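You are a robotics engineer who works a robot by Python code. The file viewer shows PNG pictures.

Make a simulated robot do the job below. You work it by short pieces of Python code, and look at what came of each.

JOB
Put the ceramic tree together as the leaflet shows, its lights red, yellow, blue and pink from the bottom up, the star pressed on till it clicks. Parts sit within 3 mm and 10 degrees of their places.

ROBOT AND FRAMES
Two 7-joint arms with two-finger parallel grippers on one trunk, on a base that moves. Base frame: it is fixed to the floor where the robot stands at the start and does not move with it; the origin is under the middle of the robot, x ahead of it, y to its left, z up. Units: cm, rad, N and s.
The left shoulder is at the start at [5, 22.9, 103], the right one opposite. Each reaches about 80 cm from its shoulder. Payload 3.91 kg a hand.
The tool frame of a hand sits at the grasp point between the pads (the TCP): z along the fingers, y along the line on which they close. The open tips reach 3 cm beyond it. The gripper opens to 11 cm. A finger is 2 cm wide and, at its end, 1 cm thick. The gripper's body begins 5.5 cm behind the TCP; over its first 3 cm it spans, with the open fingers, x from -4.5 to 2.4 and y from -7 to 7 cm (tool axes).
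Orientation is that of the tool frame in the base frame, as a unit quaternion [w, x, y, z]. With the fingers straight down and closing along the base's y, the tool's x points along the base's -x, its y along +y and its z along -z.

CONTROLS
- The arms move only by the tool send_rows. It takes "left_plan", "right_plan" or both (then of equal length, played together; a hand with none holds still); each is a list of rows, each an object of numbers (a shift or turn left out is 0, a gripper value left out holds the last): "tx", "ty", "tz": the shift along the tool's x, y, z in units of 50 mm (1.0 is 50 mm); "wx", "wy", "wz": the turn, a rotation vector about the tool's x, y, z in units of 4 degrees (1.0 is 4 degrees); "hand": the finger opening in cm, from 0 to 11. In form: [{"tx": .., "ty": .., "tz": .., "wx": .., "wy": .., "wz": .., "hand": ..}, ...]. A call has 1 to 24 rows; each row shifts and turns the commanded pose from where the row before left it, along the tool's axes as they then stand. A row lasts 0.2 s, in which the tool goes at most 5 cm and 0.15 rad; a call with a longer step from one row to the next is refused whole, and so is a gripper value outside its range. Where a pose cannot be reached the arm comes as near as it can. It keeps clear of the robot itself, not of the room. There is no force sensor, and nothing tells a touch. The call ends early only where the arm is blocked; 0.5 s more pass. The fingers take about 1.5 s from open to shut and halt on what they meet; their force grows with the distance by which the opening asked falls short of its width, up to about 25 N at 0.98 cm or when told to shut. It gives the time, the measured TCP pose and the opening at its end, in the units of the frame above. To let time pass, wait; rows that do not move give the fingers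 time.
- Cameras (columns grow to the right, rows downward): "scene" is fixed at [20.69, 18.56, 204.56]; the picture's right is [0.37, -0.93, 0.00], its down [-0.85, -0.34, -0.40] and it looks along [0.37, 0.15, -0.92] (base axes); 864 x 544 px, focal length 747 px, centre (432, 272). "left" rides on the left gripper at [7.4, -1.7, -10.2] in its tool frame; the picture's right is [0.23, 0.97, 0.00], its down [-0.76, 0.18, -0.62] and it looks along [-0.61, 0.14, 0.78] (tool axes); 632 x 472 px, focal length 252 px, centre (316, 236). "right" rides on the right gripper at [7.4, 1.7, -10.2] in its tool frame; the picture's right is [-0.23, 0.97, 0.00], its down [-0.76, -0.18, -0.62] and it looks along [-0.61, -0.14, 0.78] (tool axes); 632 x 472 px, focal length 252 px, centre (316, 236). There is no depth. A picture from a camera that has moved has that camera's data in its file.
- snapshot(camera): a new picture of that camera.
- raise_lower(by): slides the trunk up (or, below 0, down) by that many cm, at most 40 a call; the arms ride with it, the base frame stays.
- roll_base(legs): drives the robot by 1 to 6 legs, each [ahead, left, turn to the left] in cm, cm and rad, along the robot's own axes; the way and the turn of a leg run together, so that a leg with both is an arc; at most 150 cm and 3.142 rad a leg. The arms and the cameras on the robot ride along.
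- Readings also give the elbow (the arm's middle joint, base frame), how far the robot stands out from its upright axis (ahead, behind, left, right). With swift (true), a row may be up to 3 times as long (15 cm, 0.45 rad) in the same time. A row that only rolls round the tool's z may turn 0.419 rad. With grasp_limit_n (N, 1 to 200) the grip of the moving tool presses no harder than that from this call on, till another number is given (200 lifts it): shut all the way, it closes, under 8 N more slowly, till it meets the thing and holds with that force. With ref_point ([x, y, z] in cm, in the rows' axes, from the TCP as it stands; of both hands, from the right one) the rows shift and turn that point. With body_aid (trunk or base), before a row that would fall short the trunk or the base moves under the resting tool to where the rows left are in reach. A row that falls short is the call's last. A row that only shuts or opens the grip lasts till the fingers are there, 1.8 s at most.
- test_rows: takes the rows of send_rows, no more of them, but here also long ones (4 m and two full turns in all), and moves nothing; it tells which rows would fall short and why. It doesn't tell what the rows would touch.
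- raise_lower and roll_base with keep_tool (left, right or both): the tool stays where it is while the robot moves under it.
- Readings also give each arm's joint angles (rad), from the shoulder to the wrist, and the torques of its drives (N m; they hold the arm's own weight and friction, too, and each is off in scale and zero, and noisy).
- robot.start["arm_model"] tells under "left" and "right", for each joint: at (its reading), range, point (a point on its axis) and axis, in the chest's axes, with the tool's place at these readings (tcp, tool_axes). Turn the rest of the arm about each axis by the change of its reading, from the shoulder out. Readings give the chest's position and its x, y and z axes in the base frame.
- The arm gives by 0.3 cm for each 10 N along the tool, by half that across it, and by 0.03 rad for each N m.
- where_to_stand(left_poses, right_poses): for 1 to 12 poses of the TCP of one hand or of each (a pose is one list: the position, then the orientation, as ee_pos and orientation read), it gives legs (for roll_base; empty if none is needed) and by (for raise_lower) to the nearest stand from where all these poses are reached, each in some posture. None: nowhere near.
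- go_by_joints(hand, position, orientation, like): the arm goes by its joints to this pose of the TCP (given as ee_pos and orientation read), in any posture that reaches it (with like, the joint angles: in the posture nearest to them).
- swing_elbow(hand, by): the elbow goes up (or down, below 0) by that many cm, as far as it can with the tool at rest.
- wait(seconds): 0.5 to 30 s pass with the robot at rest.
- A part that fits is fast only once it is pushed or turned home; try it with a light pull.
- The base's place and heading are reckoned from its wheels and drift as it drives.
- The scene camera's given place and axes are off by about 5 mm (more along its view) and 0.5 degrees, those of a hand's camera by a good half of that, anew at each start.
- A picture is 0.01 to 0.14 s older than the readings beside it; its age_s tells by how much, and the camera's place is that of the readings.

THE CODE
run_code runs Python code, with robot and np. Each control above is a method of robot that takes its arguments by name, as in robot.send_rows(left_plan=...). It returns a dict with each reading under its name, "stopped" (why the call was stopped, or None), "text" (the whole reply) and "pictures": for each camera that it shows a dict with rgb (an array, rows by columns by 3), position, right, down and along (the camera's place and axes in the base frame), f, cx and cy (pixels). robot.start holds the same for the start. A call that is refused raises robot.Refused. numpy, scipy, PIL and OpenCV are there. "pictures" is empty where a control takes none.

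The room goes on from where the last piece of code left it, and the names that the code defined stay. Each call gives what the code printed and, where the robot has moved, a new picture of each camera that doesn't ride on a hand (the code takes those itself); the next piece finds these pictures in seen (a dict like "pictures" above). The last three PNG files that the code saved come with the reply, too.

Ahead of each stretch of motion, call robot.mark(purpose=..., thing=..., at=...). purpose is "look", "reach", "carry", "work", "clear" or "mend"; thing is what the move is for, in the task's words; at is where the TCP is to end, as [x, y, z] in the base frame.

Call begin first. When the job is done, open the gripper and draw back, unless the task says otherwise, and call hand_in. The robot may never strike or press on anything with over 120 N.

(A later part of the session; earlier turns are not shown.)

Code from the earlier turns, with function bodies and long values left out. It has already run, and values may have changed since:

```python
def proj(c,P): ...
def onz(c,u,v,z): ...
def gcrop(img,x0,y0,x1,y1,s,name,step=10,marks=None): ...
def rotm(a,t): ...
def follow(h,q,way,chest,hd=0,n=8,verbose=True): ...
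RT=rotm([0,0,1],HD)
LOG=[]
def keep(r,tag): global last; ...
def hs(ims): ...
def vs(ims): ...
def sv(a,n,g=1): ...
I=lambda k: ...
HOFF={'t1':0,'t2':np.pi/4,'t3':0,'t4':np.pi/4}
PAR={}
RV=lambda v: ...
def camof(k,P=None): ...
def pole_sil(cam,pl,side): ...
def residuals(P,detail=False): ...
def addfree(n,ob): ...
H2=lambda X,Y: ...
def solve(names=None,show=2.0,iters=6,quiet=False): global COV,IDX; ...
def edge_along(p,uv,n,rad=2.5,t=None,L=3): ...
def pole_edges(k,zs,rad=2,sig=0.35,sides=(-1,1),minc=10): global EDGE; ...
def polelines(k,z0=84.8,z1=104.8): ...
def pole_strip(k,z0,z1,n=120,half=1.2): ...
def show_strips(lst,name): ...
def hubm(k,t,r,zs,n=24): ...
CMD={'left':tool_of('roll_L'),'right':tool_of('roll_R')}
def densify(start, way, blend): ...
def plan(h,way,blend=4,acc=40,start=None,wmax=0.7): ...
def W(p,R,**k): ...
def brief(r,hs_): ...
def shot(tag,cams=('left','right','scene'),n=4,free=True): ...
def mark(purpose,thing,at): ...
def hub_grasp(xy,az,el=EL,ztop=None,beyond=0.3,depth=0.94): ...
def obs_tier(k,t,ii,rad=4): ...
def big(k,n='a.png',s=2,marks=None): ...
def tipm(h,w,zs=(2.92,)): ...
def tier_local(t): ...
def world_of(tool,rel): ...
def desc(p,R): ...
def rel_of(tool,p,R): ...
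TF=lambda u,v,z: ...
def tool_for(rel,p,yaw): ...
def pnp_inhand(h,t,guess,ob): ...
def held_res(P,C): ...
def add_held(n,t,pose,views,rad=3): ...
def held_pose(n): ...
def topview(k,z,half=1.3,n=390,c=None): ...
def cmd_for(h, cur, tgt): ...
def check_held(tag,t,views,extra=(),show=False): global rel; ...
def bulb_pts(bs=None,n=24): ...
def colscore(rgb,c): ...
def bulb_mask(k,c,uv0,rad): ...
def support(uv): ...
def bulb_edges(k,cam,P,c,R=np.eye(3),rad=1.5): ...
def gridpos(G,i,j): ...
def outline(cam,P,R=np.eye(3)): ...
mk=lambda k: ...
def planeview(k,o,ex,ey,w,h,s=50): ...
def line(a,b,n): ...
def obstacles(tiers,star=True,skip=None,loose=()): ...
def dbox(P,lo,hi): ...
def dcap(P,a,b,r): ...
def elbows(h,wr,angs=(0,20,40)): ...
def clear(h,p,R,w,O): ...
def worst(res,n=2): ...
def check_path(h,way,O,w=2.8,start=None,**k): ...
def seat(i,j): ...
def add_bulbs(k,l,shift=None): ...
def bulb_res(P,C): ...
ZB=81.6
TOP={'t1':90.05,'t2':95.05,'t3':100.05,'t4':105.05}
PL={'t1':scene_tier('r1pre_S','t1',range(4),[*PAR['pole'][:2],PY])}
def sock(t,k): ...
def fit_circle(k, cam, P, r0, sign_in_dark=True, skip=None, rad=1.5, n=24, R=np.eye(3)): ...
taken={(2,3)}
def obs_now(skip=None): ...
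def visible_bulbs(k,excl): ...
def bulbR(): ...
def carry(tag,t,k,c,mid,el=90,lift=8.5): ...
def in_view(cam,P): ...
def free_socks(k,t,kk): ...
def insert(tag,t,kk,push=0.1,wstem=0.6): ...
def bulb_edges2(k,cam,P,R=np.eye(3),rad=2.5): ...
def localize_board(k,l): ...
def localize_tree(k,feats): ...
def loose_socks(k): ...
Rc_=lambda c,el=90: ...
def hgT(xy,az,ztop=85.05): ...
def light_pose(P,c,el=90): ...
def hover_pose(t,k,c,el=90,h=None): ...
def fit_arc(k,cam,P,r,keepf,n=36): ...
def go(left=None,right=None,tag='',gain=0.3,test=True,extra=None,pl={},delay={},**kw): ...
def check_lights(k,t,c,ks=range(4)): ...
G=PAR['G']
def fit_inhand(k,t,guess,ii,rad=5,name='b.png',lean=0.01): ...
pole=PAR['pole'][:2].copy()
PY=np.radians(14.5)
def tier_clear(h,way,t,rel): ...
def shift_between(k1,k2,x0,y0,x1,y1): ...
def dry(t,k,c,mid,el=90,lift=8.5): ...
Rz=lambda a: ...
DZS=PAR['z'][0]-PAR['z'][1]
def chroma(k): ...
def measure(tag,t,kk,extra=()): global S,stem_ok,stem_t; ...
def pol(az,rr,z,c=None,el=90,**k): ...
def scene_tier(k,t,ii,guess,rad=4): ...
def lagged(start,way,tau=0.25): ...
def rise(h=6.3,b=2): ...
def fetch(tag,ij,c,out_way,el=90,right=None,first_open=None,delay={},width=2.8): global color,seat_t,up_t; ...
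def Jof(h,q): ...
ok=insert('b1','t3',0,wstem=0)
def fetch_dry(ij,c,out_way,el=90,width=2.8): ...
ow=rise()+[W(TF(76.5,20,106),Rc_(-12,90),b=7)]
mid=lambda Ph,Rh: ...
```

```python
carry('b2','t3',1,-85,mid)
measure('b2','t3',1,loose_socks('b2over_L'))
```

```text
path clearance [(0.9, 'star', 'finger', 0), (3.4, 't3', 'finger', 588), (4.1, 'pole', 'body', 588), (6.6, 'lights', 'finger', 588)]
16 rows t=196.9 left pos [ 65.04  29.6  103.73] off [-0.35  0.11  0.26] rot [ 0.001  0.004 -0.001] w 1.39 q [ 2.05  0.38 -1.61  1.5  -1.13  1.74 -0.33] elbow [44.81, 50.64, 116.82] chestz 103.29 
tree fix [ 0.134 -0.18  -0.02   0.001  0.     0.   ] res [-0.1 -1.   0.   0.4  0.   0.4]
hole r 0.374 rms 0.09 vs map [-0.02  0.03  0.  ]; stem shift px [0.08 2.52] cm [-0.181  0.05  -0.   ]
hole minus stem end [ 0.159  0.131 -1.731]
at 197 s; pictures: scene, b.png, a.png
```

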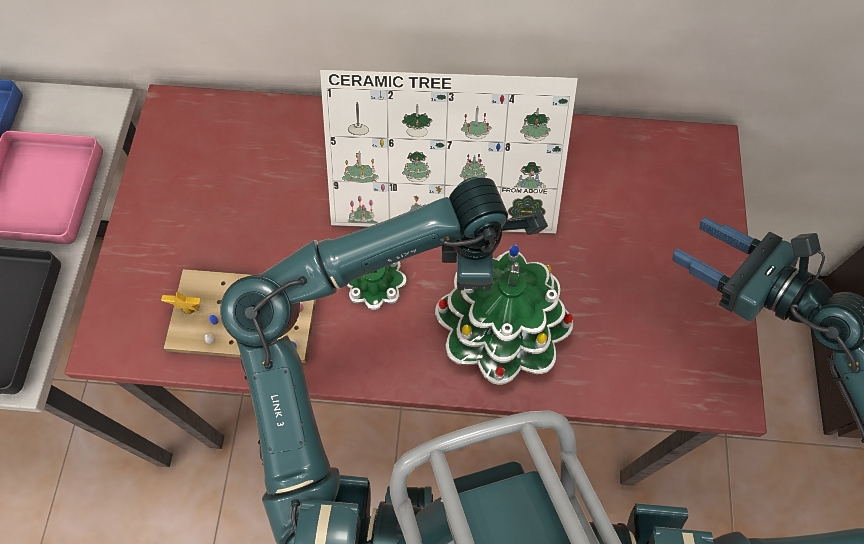

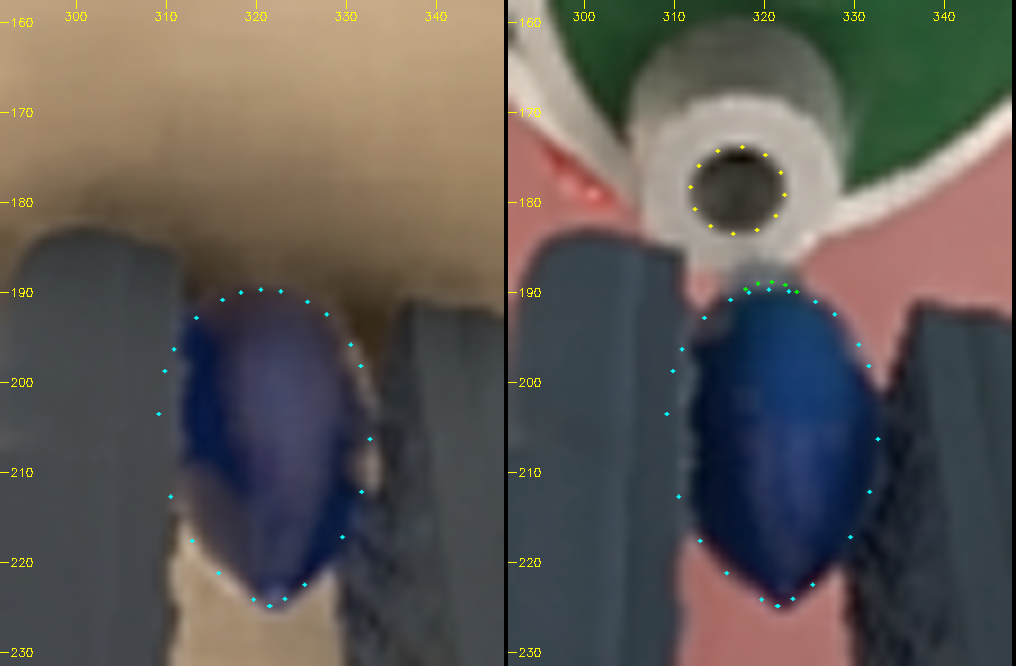

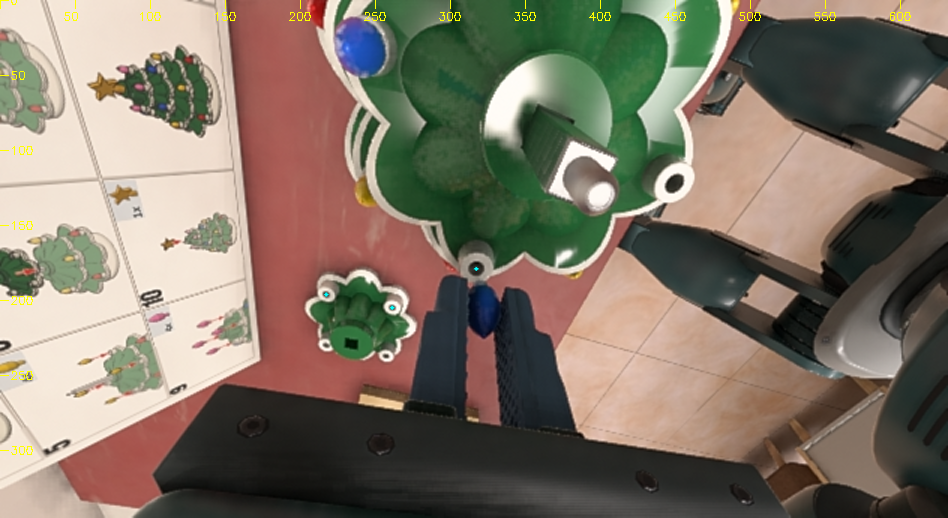

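```python
ok=insert('b2','t3',1,wstem=0);print(ok)
ow=rise()+[W(TF(69,24,104.5),Rc_(-35,90),b=7)]
fetch_dry((1,0),45,ow)
fetch_dry((1,0),-45,ow)
fetch_dry((0,4),-80,rise()+[W(TF(68,20,104.5),Rc_(-83,90),b=7)])
```

```text
5 rows t=198.1 left pos [ 65.41  29.66 100.98] off [0.02 0.13 0.21] rot [-0.003  0.     0.   ] w 1.39 q [ 2.    0.39 -1.63  1.55 -1.17  1.69 -0.31] elbow [44.91, 51.14, 115.58] chestz 103.3 
slip px 0 0 match 0.95 z over command 0.21 dtorque [-1.8 -1.4 -1.   0.4 -0.1 -0.1  0. ]
True
clearance [(0.8, 'board bulbs', 'finger', 592), (1.5, 'star', 'finger', 584), (1.6, 't3', 'finger', 0), (3.1, 'pole', 'body', 0), (3.2, 'lights', 'finger', 40)]
25 every row is in reach
clearance [(-0.7, 'star', 'finger', 592), (0.8, 'board bulbs', 'finger', 584), (1.6, 't3', 'finger', 0), (2.6, 'lights', 'finger', 40), (3.1, 'pole', 'body', 0)]
22 every row is in reach
clearance [(1.3, 'lights', 'finger', 40), (1.4, 'board bulbs', 'finger', 599), (1.6, 't3', 'finger', 0), (3.1, 'pole', 'body', 0), (4.2, 't2', 'finger', 0)]
17 every row is in reach
at 198 s; pictures: scene, c.png
```

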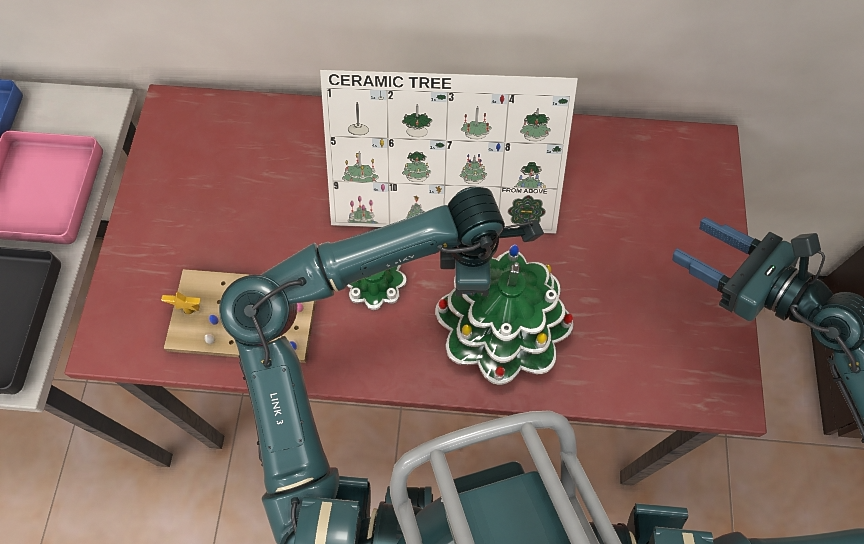

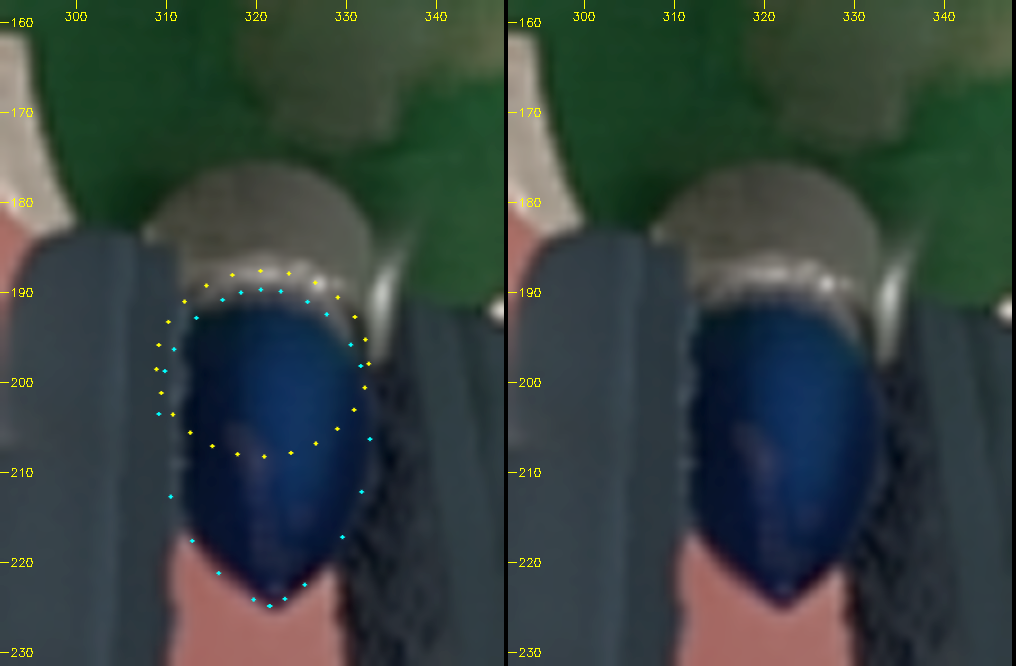

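```python
ow=rise(5.5)+[W(TF(68,20,104),Rc_(-83,90),b=7)]
fetch('b3',(0,4),-80,ow,first_open='blue light')
PL['t3']=scene_tier('b3grip_S','t3',[2,3],PL['t3'])
mid=lambda Ph,Rh:[W(TF(64.5,13,108.5),Rc_(-85,90),b=6),W(TF(65,1,109.5),Rh,b=4),W(Ph+[0,0,3.5],Rh,b=2.5)]
dry('t3',3,-90,mid)
```

```text
path clearance [(0.7, 'lights', 'finger', 0), (1.6, 't3', 'finger', 0), (3.1, 'pole', 'body', 0), (4.2, 't2', 'finger', 0)]
16 rows t=202.2 left pos [49.6  55.39 84.75] off [-0.01  0.03 -0.12] rot [-0.003 -0.001 -0.002] w 2.76 q [ 1.85  1.37 -1.86  2.06 -1.53  1.53 -0.71] elbow [21.13, 64.97, 104.73] chestz 103.28 
board fix [ 0.107 -0.029 -0.136  0.     0.    -0.   ] rms 0.79 bulbs 1 of 1
seat in tool [-0.024  0.094  3.041] width 1.38
b3grip_S t3 placed [66.98  23.472] 14.31 res [ 0.03 -0.04 -0.01  0.03 -0.04  0.04]
path clearance [(2.0, 'pole', 'finger', 516), (3.5, 't3', 'finger', 588), (6.5, 'lights', 'finger', 588), (7.0, 't2', 'finger', 588)]
17 every row is in reach
stem clearance [(4.0, 'pole'), (4.2, 't3'), (7.2, 'lights')]
at 204 s; pictures: scene
```

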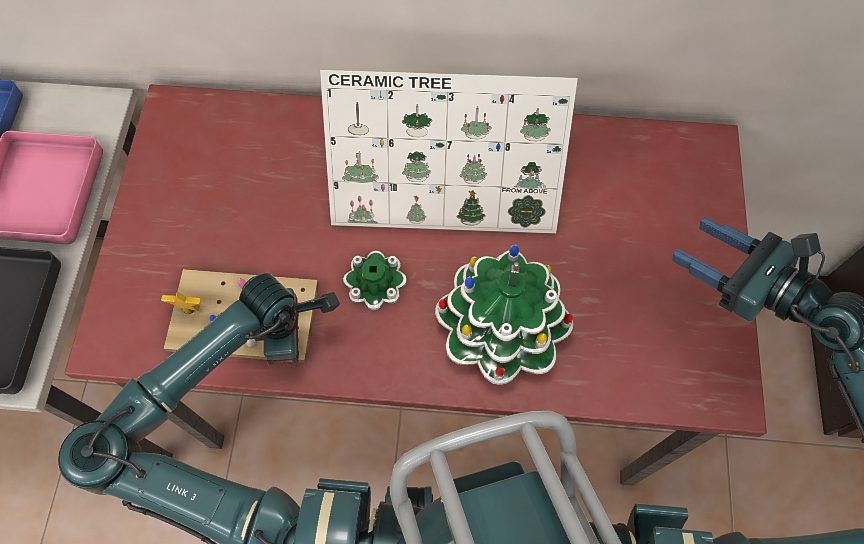

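```python
mid=lambda Ph,Rh:[W(TF(64,13,108.5),Rc_(-85,90),b=6),W(TF(64.3,-1.5,109.8),Rh,b=4),W(Ph+[0,0,3.3],Rh,b=2.5)]
dry('t3',3,-90,mid)
carry('b3','t3',3,-90,mid)
measure('b3','t3',3,loose_socks('b3over_L'))
```

```text
path clearance [(2.6, 'pole', 'body', 588), (3.5, 't3', 'finger', 588), (6.5, 'lights', 'finger', 588), (7.0, 't2', 'finger', 588)]
17 every row is in reach
stem clearance [(4.5, 't3'), (5.0, 'pole'), (7.7, 'lights')]
path clearance [(2.6, 'pole', 'body', 588), (3.5, 't3', 'finger', 588), (6.5, 'lights', 'finger', 588), (7.0, 't2', 'finger', 588)]
17 rows t=207.4 left pos [ 68.34  17.51 103.4 ] off [-0.23  0.2   0.25] rot [-0.005 -0.004 -0.001] w 1.38 q [ 2.05  0.   -1.62  1.21 -1.1   1.69 -0.35] elbow [49.09, 40.15, 117.68] chestz 103.45 
tree fix [ 0.147 -0.093 -0.017 -0.    -0.     0.   ] res [-0.2 -0.4]
hole r 0.375 rms 0.08 vs map [-0.01  0.01  0.  ]; stem shift px [0.35 1.94] cm [-0.133  0.057 -0.   ]
hole minus stem end [ 0.042 -0.028 -1.729]
at 207 s; pictures: scene, b.png, a.png
```

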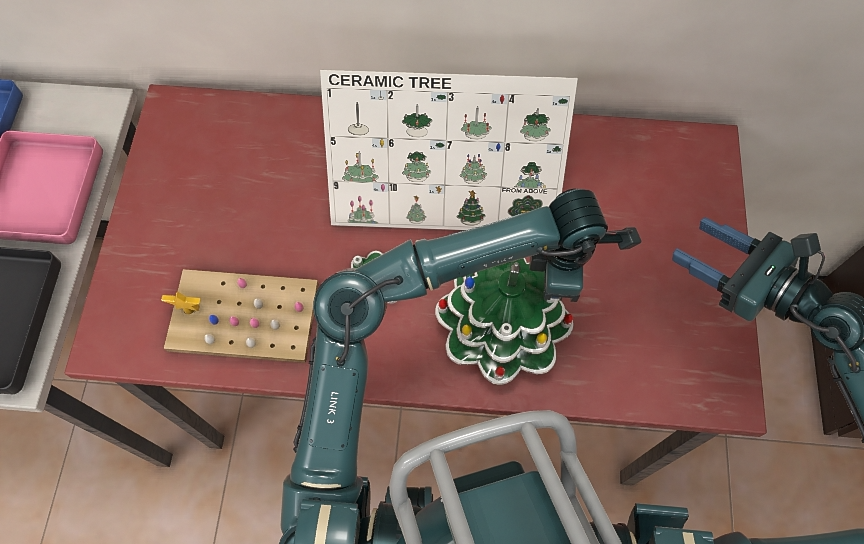

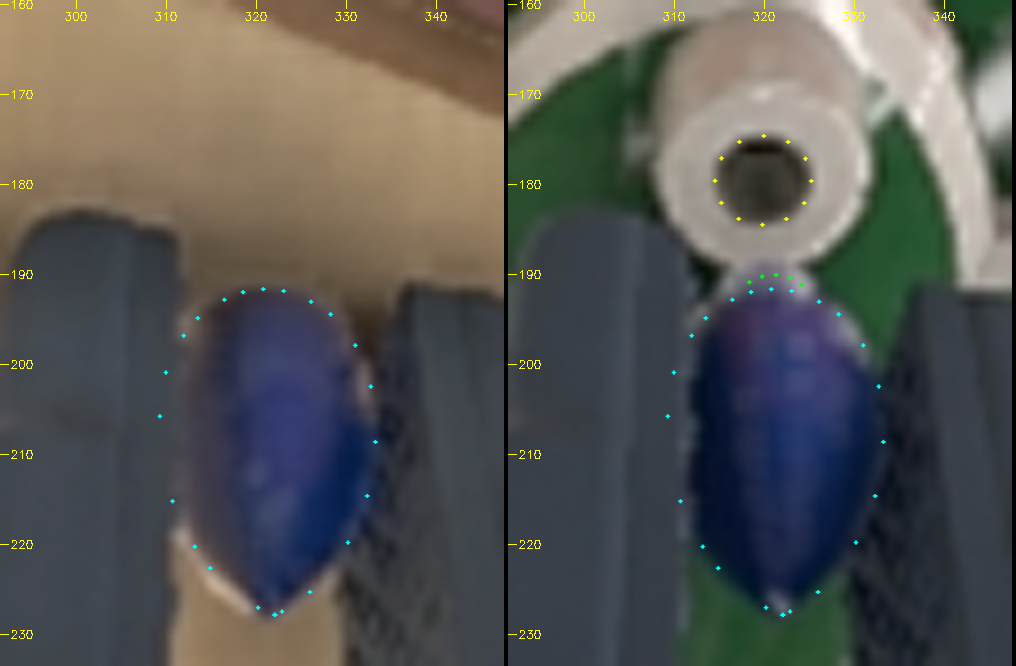

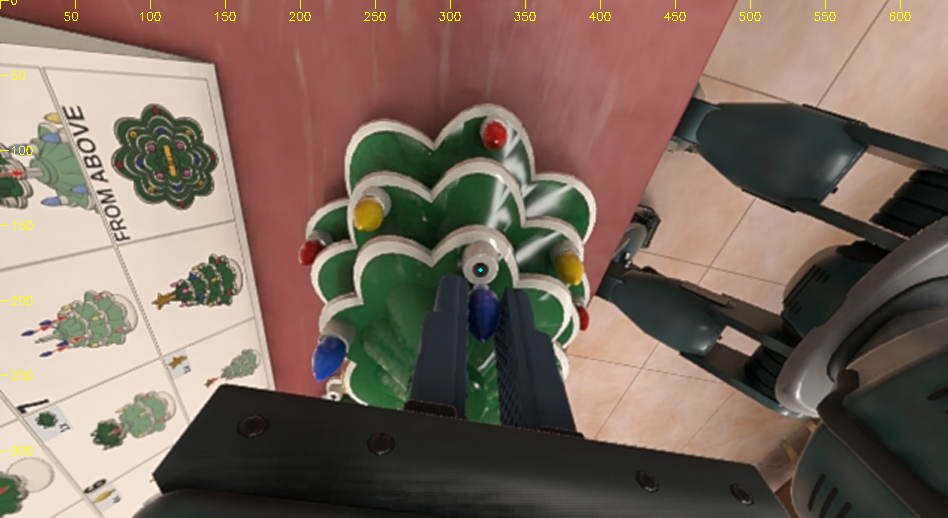

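```python
ok=insert('b3','t3',3,push=0.05,wstem=0);print(ok)
p,R=CMD['left']
ow=rise(8.5,b=2.2)+[W(TF(64,-1,110.5),Rc_(-82,90),b=3),W(TF(64,12,109.5),Rc_(-55,90),b=6)]
fetch_dry((1,0),45,ow)
ow2=[W(p+[0,0,3.6],R,v=10,b=0),W(p+[0,0,12.5],R,v=16,b=3.5),W(TF(69.5,14,112.5),Rc_(-50,90),b=7)]
fetch_dry((1,0),45,ow2)
```

```text
5 rows t=208.9 left pos [ 68.55  17.46 100.72] off [0.   0.13 0.22] rot [-0.003  0.    -0.   ] w 1.38 q [ 2.01  0.02 -1.64  1.26 -1.13  1.64 -0.32] elbow [49.76, 40.83, 116.48] chestz 103.45 
slip px 0 0 match 0.98 z over command 0.22 dtorque [-0.6  0.3 -1.1  0.6 -0.   0.6 -0. ]
True
clearance [(0.8, 'board bulbs', 'finger', 592), (1.0, 'pole', 'body', 0), (1.4, 't3', 'finger', 0), (1.5, 'star', 'finger', 592), (3.5, 'lights', 'finger', 40)]
27 every row is in reach
clearance [(0.8, 'board bulbs', 'finger', 592), (1.0, 'pole', 'body', 0), (1.4, 't3', 'finger', 0), (1.5, 'star', 'finger', 592), (3.5, 'lights', 'finger', 40)]
28 every row is in reach
at 209 s; pictures: scene, c.png
```

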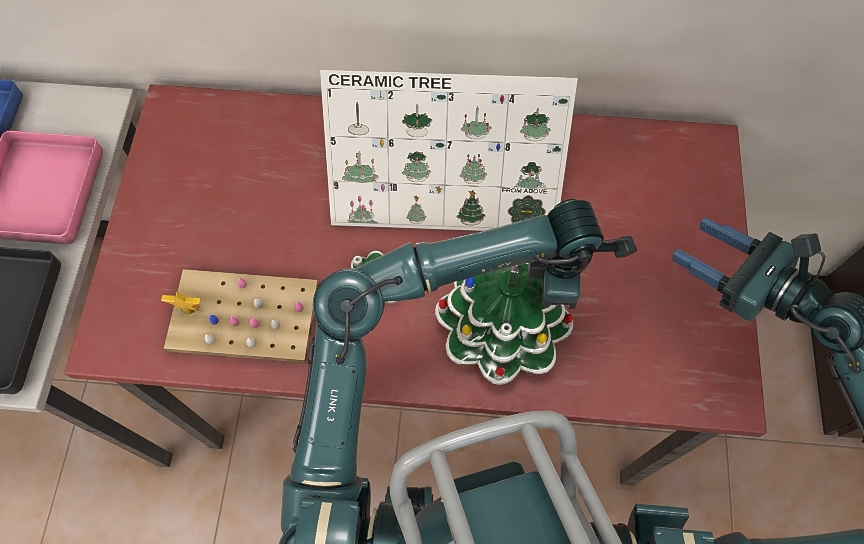

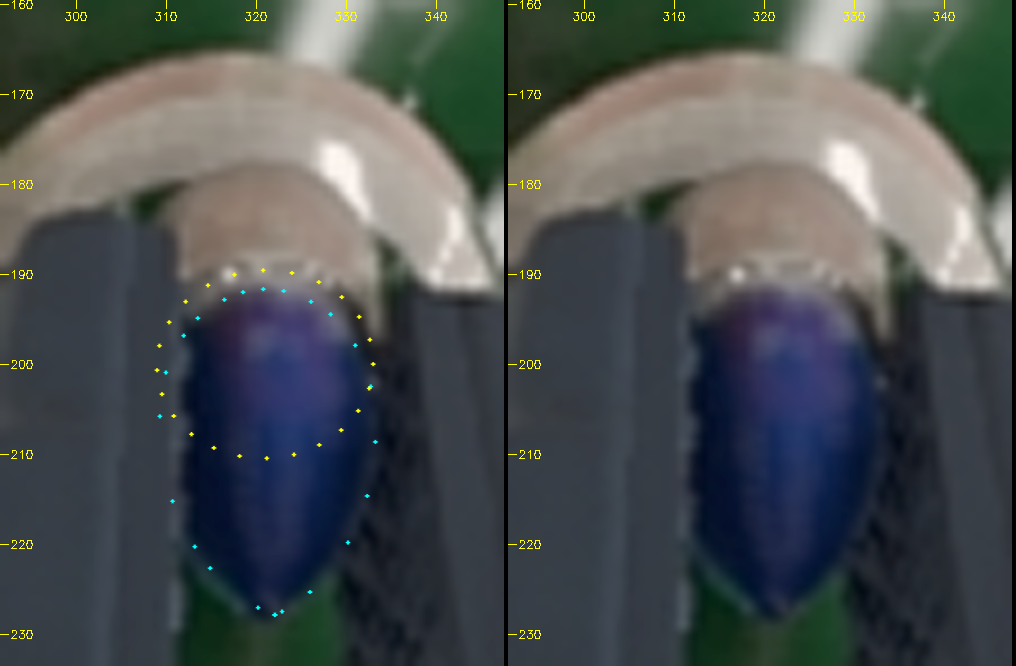

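```python
ow=[W(p+[0,0,3.6],R,v=12,b=0),W(p+[0,0,8.2],R,v=18,b=2.2),W(TF(64,-1,110.5),Rc_(-76,90),b=3),W(TF(64,12,109.5),Rc_(-50,90),b=6)]
fetch_dry((1,0),45,ow)
fetch('b4',(1,0),45,ow,first_open='blue light')
mid=lambda Ph,Rh:[W(TF(63.5,15,107),Rc_(15,90),b=6),W(Ph+[0,0,2.8],Rh,b=2.5)]
dry('t3',2,10,mid)
```

```text
clearance [(0.8, 'board bulbs', 'finger', 592), (1.0, 'pole', 'body', 0), (1.4, 't3', 'finger', 0), (1.5, 'star', 'finger', 584), (3.3, 'lights', 'finger', 40)]
26 every row is in reach
path clearance [(0.7, 'lights', 'finger', 0), (1.0, 'pole', 'body', 0), (1.4, 't3', 'finger', 0), (1.5, 'star', 'finger', 588)]
26 rows t=215.4 left pos [48.63 70.48 84.96] off [-0.18  0.32  0.09] rot [-0.001 -0.003 -0.001] w 2.75 q [ 2.06  1.42 -2.1   1.62 -1.5   1.52  0.96] elbow [19.01, 64.72, 105.27] chestz 103.25 
board fix [ 0.083 -0.001  0.003 -0.    -0.     0.   ] rms 0.49 bulbs 1 of 1
seat in tool [-0.117  0.077  3.437] width 1.36
path clearance [(1.1, 'star', 'finger', 0), (3.4, 't3', 'finger', 588), (4.0, 'pole', 'finger', 564), (6.5, 'lights', 'finger', 504)]
17 every row is in reach
stem clearance [(2.1, 'star'), (4.8, 't3'), (5.8, 'pole')]
at 217 s; pictures: scene
```

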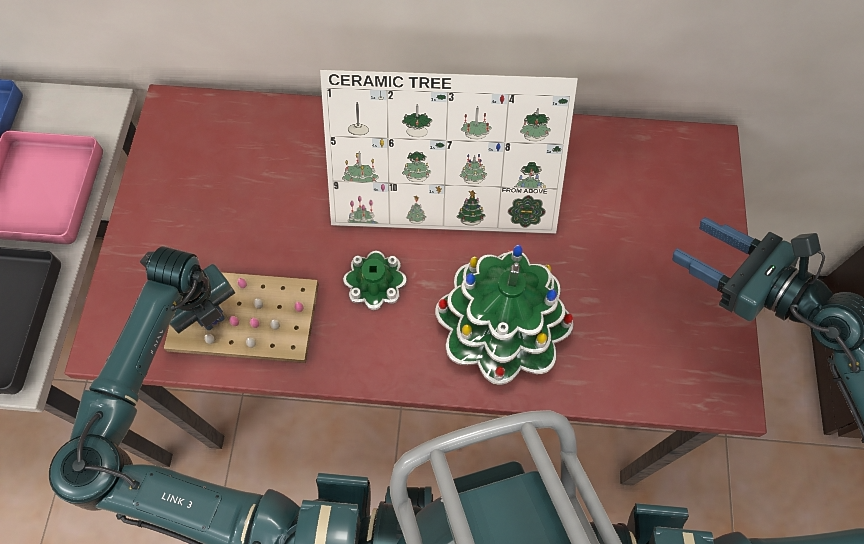

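```python
old=PL['t3'].copy()
x=scene_tier('b4grip_S','t3',[2],[*pole,PY-0.06])
print(np.degrees(old[2]),np.degrees(x[2]))
shot('b4grip',cams=('right',))
sv(hs([gcrop(I('b3grip_S'),430,235,590,390,4,None,20),gcrop(I('b4grip_S'),430,235,590,390,4,None,20)]),'a.png')
```

```text
b4grip_S t3 placed [67.052 23.459] 9.36 res [-0.01  0.03  0.1   0.02]
14.305428606917124 9.363192721263191
at 217 s; pictures: a.png
```

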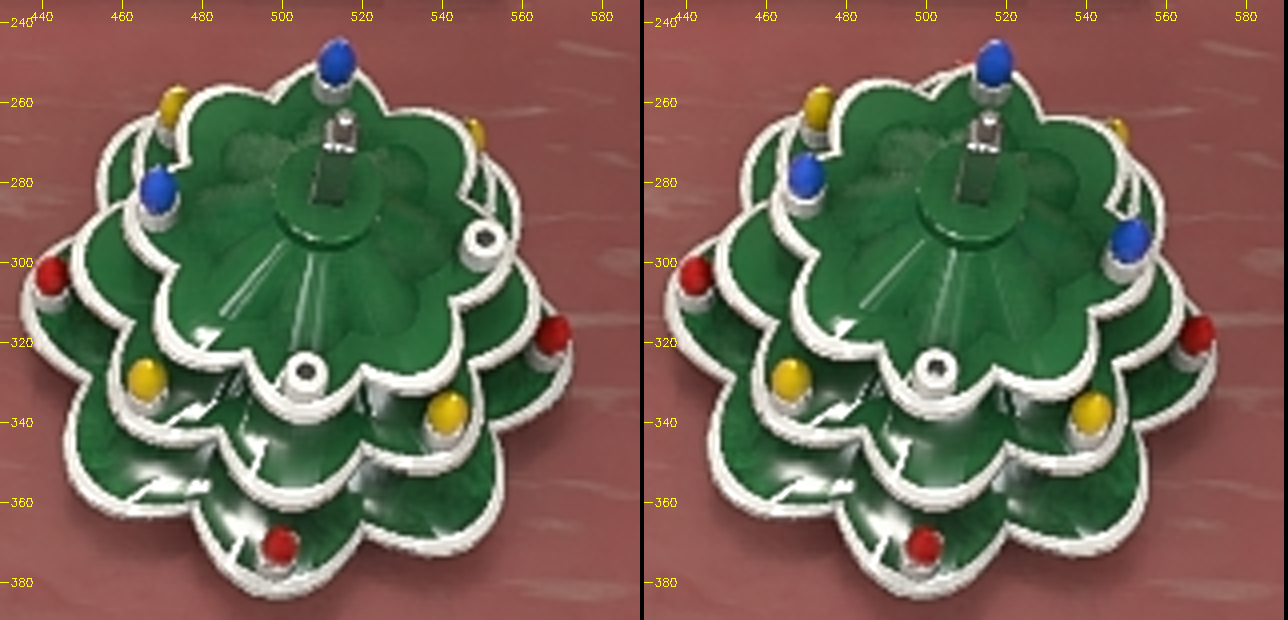

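```python
PL['t3']=x
carry('b4','t3',2,10,mid)
measure('b4','t3',2,loose_socks('b4over_L'))
```

```text
path clearance [(1.1, 'star', 'finger', 0), (3.2, 't3', 'finger', 588), (3.9, 'pole', 'finger', 564), (6.5, 'lights', 'finger', 588)]
17 rows t=220.9 left pos [ 60.97  22.57 103.47] off [ 0.08  0.07 -0.07] rot [ 0.002 -0.001  0.004] w 1.36 q [ 2.23  0.27 -1.74  1.63 -0.94  1.56  1.49] elbow [43.55, 46.94, 121.53] chestz 103.26 
tree fix [ 0.264  0.144 -0.028  0.    -0.     0.   ] res [ 0.1 -0.6]
hole r 0.371 rms 0.40 vs map [-0.02 -0.    0.  ]; stem shift px [-0.74 -0.6 ] cm [ 0.032 -0.058 -0.   ]
hole minus stem end [-0.331 -0.231 -1.478]
at 221 s; pictures: scene, b.png, a.png
```

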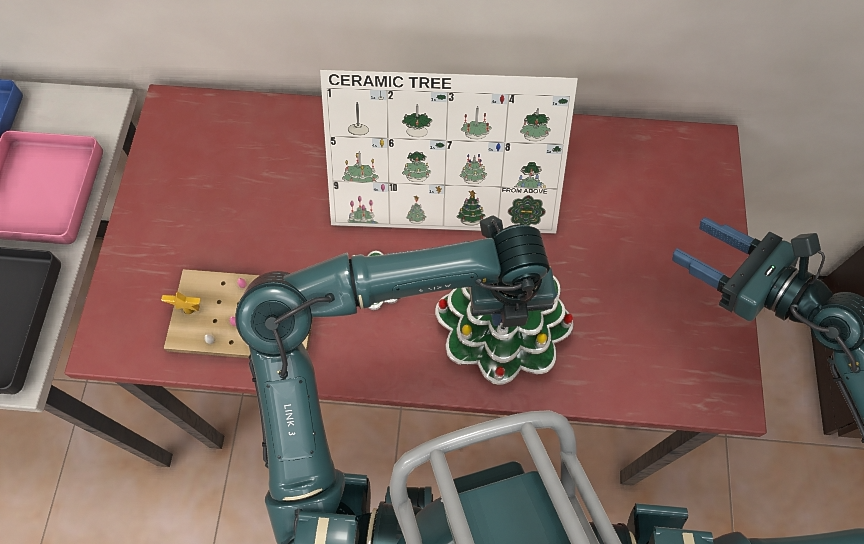

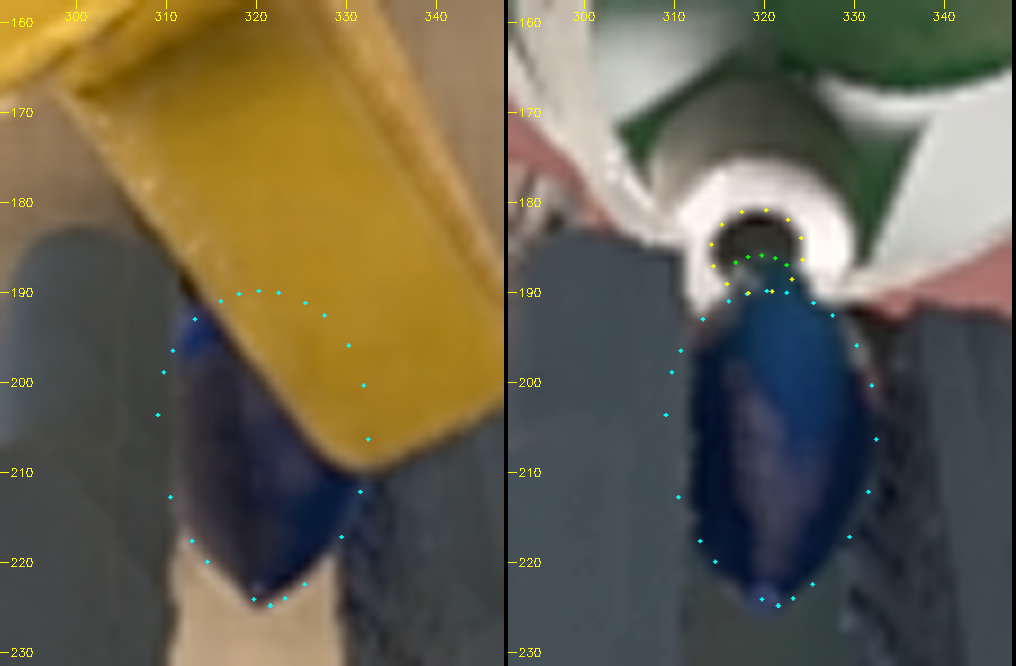

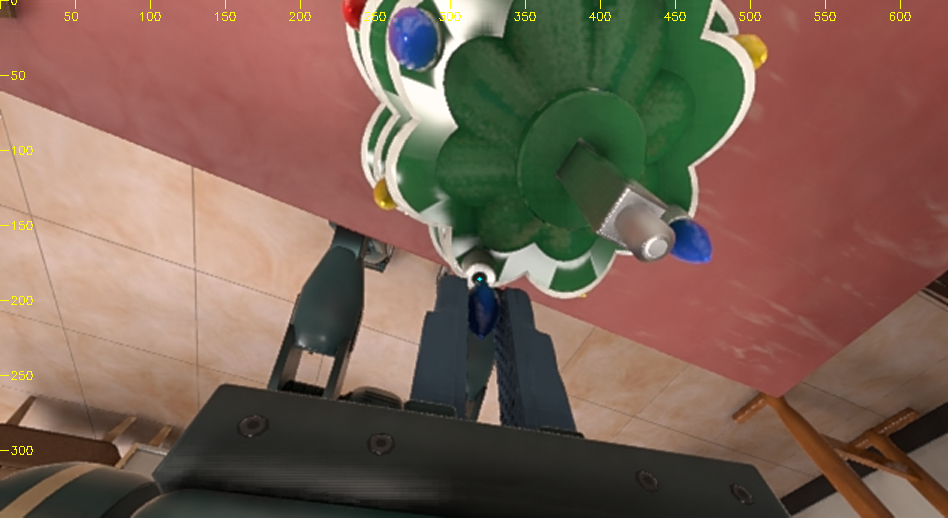

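```python
ok=insert('b4','t3',2,push=0.05,wstem=0);print(ok)
```

```text
5 rows t=222.1 left pos [ 60.75  22.27 101.1 ] off [-0.12 -0.21  0.21] rot [-0.    -0.001  0.001] w 1.36 q [ 2.2   0.27 -1.76  1.69 -0.97  1.51  1.52] elbow [43.82, 47.49, 120.97] chestz 103.27 
slip px 0 0 match 0.84 z over command 0.21 dtorque [-1.2 -0.3 -0.6  0.7 -0.2 -0.1  0. ]
True
at 222 s; pictures: scene, c.png
```

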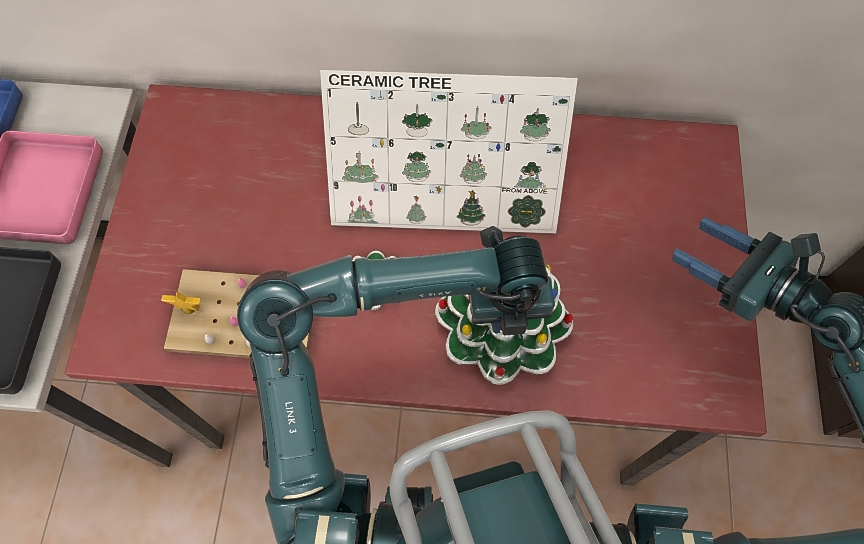

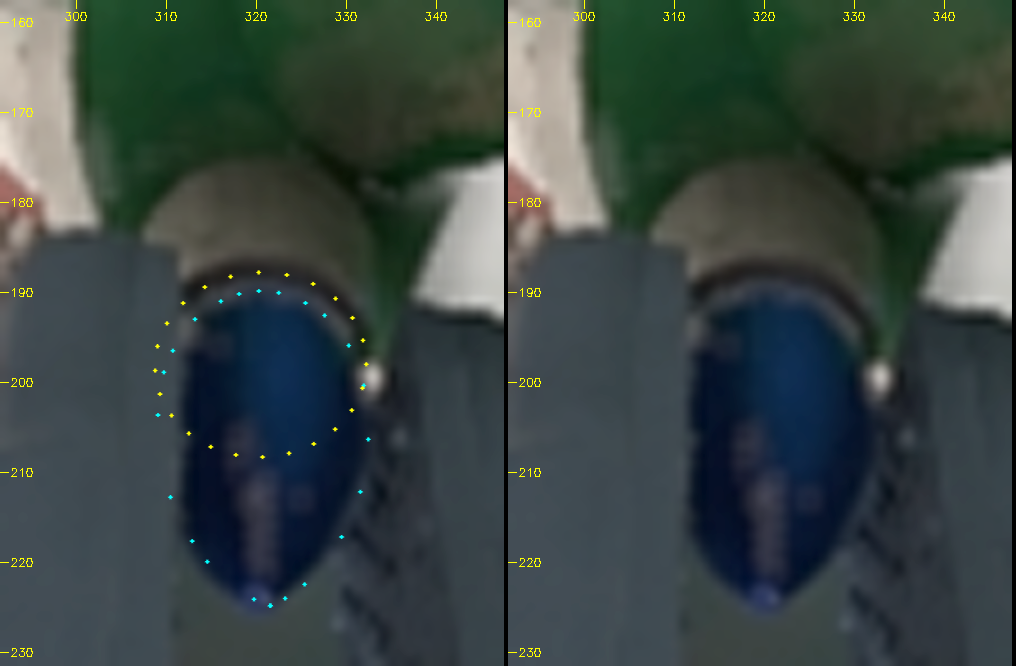

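```python
def turn_about_pole(h,deg,dz=0,tag='turn'):
    p,R=CMD[h];D=rotm([0,0,1],np.radians(deg));c0=np.array([*pole,0]);Pn=c0+D@(p-c0)+[0,0,dz]
    go(**{h:[W(Pn,D@R,v=2)]},tag=tag,gain=0)
shot('b4in',cams=('right',))
p,R=CMD['left'];mark('mend','tier 3',p+RT@np.array([0,-0.58,0]))
turn_about_pole('left',5.3,0.05,'t3turn');shot('t3turn',free=False)
def ringmarks(k,t,yaw):
    cam=camof(k);out=[]
    for j in range(4):
        a=yaw+j*np.pi/2;P=np.array([pole[0]+PAR[t][3]*np.cos(a),pole[1]+PAR[t][3]*np.sin(a),TOP[t]+DZS])
        out+=[(*u,(255,255,0)) for u in outline(cam,P+[0,0,G[2]-ZB])[::2]]
    return out
sv(vs([hs([gcrop(I(k),155,150,275,270,4,None,20,ringmarks(k,'t3',PY)) for k in ('b1grip_R','b4in_R','t3turn_R')]),hs([gcrop(I(k),455,230,575,350,4,None,20,ringmarks(k,'t3',PY)) for k in ('b3grip_S','b4in_S','t3turn_S')])]),'a.png')
```

```text
8 rows t=223.9 left pos [ 60.92  21.8  100.99] off [-0.07 -0.12  0.05] rot [-0.001  0.009 -0.   ] w 1.36 q [ 2.21  0.25 -1.78  1.67 -0.96  1.5   1.6 ] elbow [44.11, 46.84, 121.12] chestz 103.26
at 224 s; pictures: scene, a.png
```

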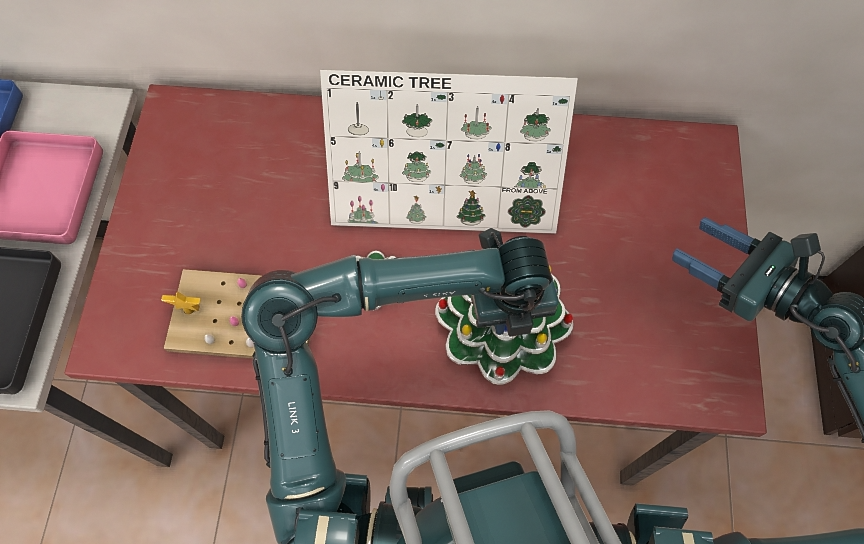

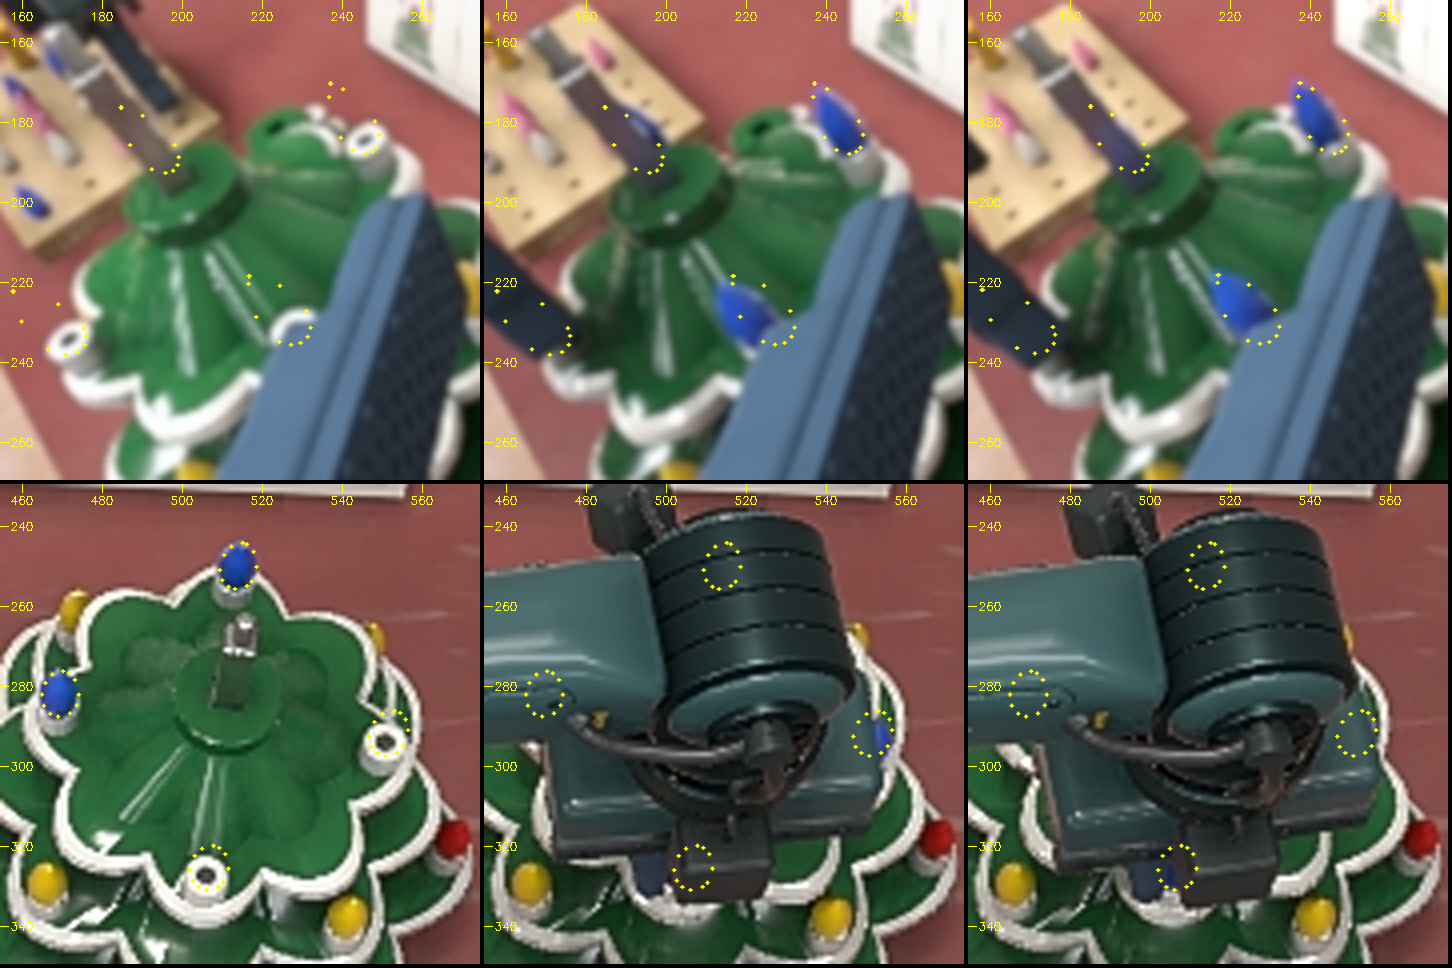

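```python
from scipy.ndimage import map_coordinates
def yaw_between(k0,k1,boxes,z,rng=np.arange(-7,4,0.1)):
    c0,c1=camof(k0),camof(k1);uv=np.array([(u,v) for (x0,y0,x1,y1) in boxes for u in range(x0,x1) for v in range(y0,y1)],float)
    P=np.array([onz(c0,u,v,z) for u,v in uv]);a=I(k0)[:,:,2].astype(float);b=I(k1)[:,:,2].astype(float)
    A=map_coordinates(a,uv[:,::-1].T,order=1);out=[]
    for th in rng:
        cc=np.array([*pole,0]);Q=(P-cc)@rotm([0,0,1],np.radians(th)).T+cc;w=proj(c1,Q);B=map_coordinates(b,w[:,::-1].T,order=1);out.append(np.corrcoef(A,B)[0,1])
    return round(rng[int(np.argmax(out))],2),round(max(out),3)
for k in ('b4grip_S','b4in_S','t3turn_S'): print(k,yaw_between('b3grip_S',k,[(490,333,506,340)],96.0),yaw_between('b3grip_S',k,[(532,324,543,334)],96.0))
for k in ('b4in_R','t3turn_R'): print(k,yaw_between('b1grip_R',k,[(184,245,222,262)],96.0),yaw_between('b1grip_R',k,[(180,180,215,212)],100.0))
sv(big('t3turn_L',None,1.5,ringmarks('t3turn_L','t3',PY)),'a.png')
```

```text
b4grip_S (np.float64(-4.3), np.float64(0.961)) (np.float64(-4.4), np.float64(0.973))
b4in_S (np.float64(-4.3), np.float64(0.868)) (np.float64(-3.8), np.float64(0.964))
t3turn_S (np.float64(0.4), np.float64(0.855)) (np.float64(1.9), np.float64(0.935))
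b4in_R (np.float64(-3.8), np.float64(0.893)) (np.float64(0.2), np.float64(0.929))
t3turn_R (np.float64(-0.0), np.float64(0.945)) (np.float64(0.8), np.float64(0.929))
at 224 s; pictures: a.png
```

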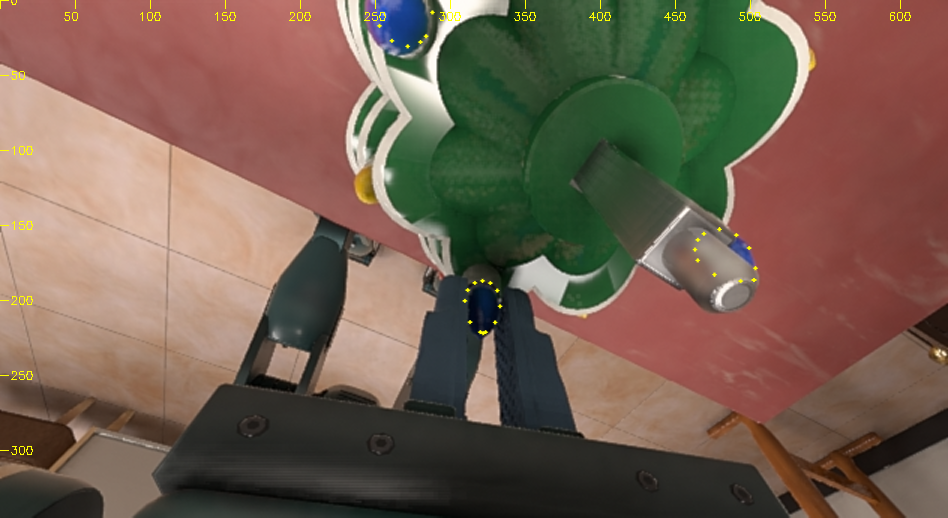

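```python
PL['t3']=np.array([*pole,np.radians(14.3)])
print(PAR['t4'],HOFF,PAR['z'])
AZ4=np.degrees(PAR['t4'][2])-45
Pg,Rg=hub_grasp(PAR['t4'][:2],AZ4,depth=1.06,beyond=0.4);f4=np.array([np.cos(np.radians(AZ4)),np.sin(np.radians(AZ4)),0])
Ppre=Pg-1.3*f4+[0,0,2.9]
p,R=CMD['left']
way4=[W(p+[0,0,3.6],R,v=8,b=0),W(p+[0,0,6.5],R,v=14,b=2.5),W(TF(67.5,15,107),Rc_(8,72),b=5,hand=6.5),W(Ppre+[0,0,5]-1.5*f4,Rg,b=4),W(Ppre,Rg,v=12)]
def path_clear(h,way,w,O=None,i0=0,step=10):
    O=O or obs_now();pos,R_,seg=densify(CMD[h],way,4);Rm=R_.as_matrix();best={}
    for i in list(range(i0,600,step))+[599]:
        for n,v in clear(h,pos[i],Rm[i],w(seg[i]) if callable(w) else w,O).items():
            if n not in best or v[0]<best[n][0]:best[n]=(v[0],v[1],i)
    print('clearance',sorted([(v[0],n,v[1],v[2]) for n,v in best.items()])[:6])
O=obs_now();O['board bulbs']=(np.vstack([line(seat(i,j)+[0,0,.6],seat(i,j)+[0,0,2.1],4) for i in range(4) for j in range(5) if (i,j) not in taken]),0.7)
path_clear('left',way4,lambda s:2.8 if s<2 else 6.5,O,i0=40)
rows=plan('left',way4)[0];print(len(rows),robot.test_rows(left_plan=rows[:24])['text'])
q=follow('left',last['left_joint angles'],[('a',w['p'],w['R']) for w in way4]+[('g',Pg,Rg),('up',Pg+[0,0,28],Rg),('pole',)+hub_grasp(pole,14.5,ztop=113.7),('down',)+hub_grasp(pole,14.5,ztop=105.4)],np.array(last['chest position']),0.2958)
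```

```text
[66.976 47.735  1.159  4.437] {'t1': 0, 't2': 0.7853981633974483, 't3': 0, 't4': 0.7853981633974483} [82.277 85.071]
clearance [(1.2, 'lights', 'finger', 40), (2.1, 'looset4', 'finger', 599), (2.1, 'pole', 'finger', 150), (2.9, 't3', 'finger', 40), (5.3, 't1', 'body', 599), (6.5, 't2', 'finger', 40)]
15 every row is in reach
a          err 0.00 margin 0.41 [ 2.23  0.25 -1.71  1.6  -0.93  1.59  1.58] elbow [ 44.  46. 122.]
a          err 0.00 margin 0.37 [ 2.28  0.23 -1.71  1.53 -0.88  1.64  1.54] elbow [ 43.  46. 123.]
a          err 0.00 margin 0.37 [ 2.3   0.61 -1.7   1.88 -1.23  1.62  1.38] elbow [ 37.  55. 121.]
a          err 0.00 margin 0.14 [ 1.67  1.1  -1.64  2.38 -2.53  1.38  1.47] elbow [ 30.  64. 105.]
a          err 0.00 margin 0.14 [ 1.41  1.08 -1.55  2.31 -2.71  1.34  1.46] elbow [ 30.  64. 101.]
g          err 0.00 margin 0.06 [ 1.3   1.05 -1.53  2.25 -2.8   1.29  1.47] elbow [30. 64. 99.]
up         err 0.00 margin 0.18 [ 2.14  0.95 -1.5   2.01 -1.96  1.48  1.13] elbow [ 31.  62. 114.]
pole       err 0.00 margin 0.47 [ 2.38  0.32 -1.6   1.92 -1.78  1.52  1.59] elbow [ 40.  47. 125.]
down       err 0.00 margin 0.43 [ 2.28  0.3  -1.71  2.09 -1.94  1.49  1.8 ] elbow [ 42.  47. 123.]
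at 224 s; pictures: scene
```

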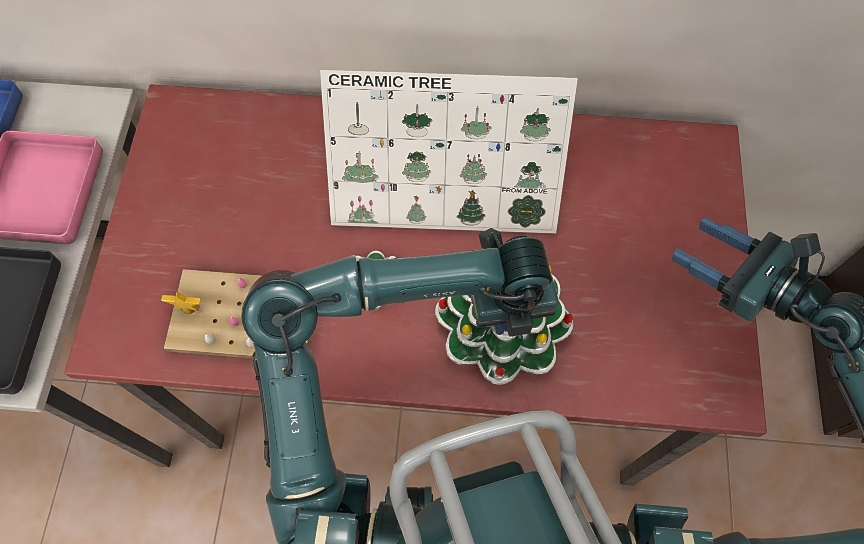

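```python
for el in (32,36,40,45):
    Pg_,Rg_=hub_grasp(PAR['t4'][:2],AZ4,el=el,depth=1.06,beyond=0.4);Pp_=Pg_-1.3*f4+[0,0,2.9]
    w_=way4[:3]+[W(Pp_+[0,0,5]-1.5*f4,Rg_,b=4),W(Pp_,Rg_,v=12),W(Pg_,Rg_,v=6),W(Pg_-[0,0,1.5],Rg_,v=6)]
    rows=plan('left',w_)[0];print(el,len(rows),robot.test_rows(left_plan=rows[:24])['text'])
    q=follow('left',last['left_joint angles'],[('a',w['p'],w['R']) for w in w_[:-1]],np.array(last['chest position']),0.2958,verbose=False);print(q.round(2))
for tag,r in LOG:
    if tag.startswith(('t1g','t1pre')): print(tag,r['left_ee_pos'],r['left_joint angles'],r['left_elbow'])
```

```text
32 19 every row is in reach
[ 1.3   1.05 -1.53  2.25 -2.8   1.29  1.47]
36 18 every row is in reach
[ 1.36  1.04 -1.54  2.22 -2.68  1.29  1.43]
40 18 every row is in reach
[ 1.42  1.03 -1.56  2.19 -2.56  1.29  1.39]
45 18 every row is in reach
[ 1.48  1.02 -1.57  2.15 -2.42  1.29  1.34]
t1pre [72.42, 80.83, 89.11] [1.11, 1.042, -0.934, 1.098, -1.95, 0.654, 0.086] [29.42, 63.52, 96.63]
t1grip [74.37, 81.51, 86.35] [1.11, 0.951, -0.939, 0.955, -1.936, 0.599, 0.016] [32.3, 62.23, 95.7]
at 224 s; pictures: scene
```

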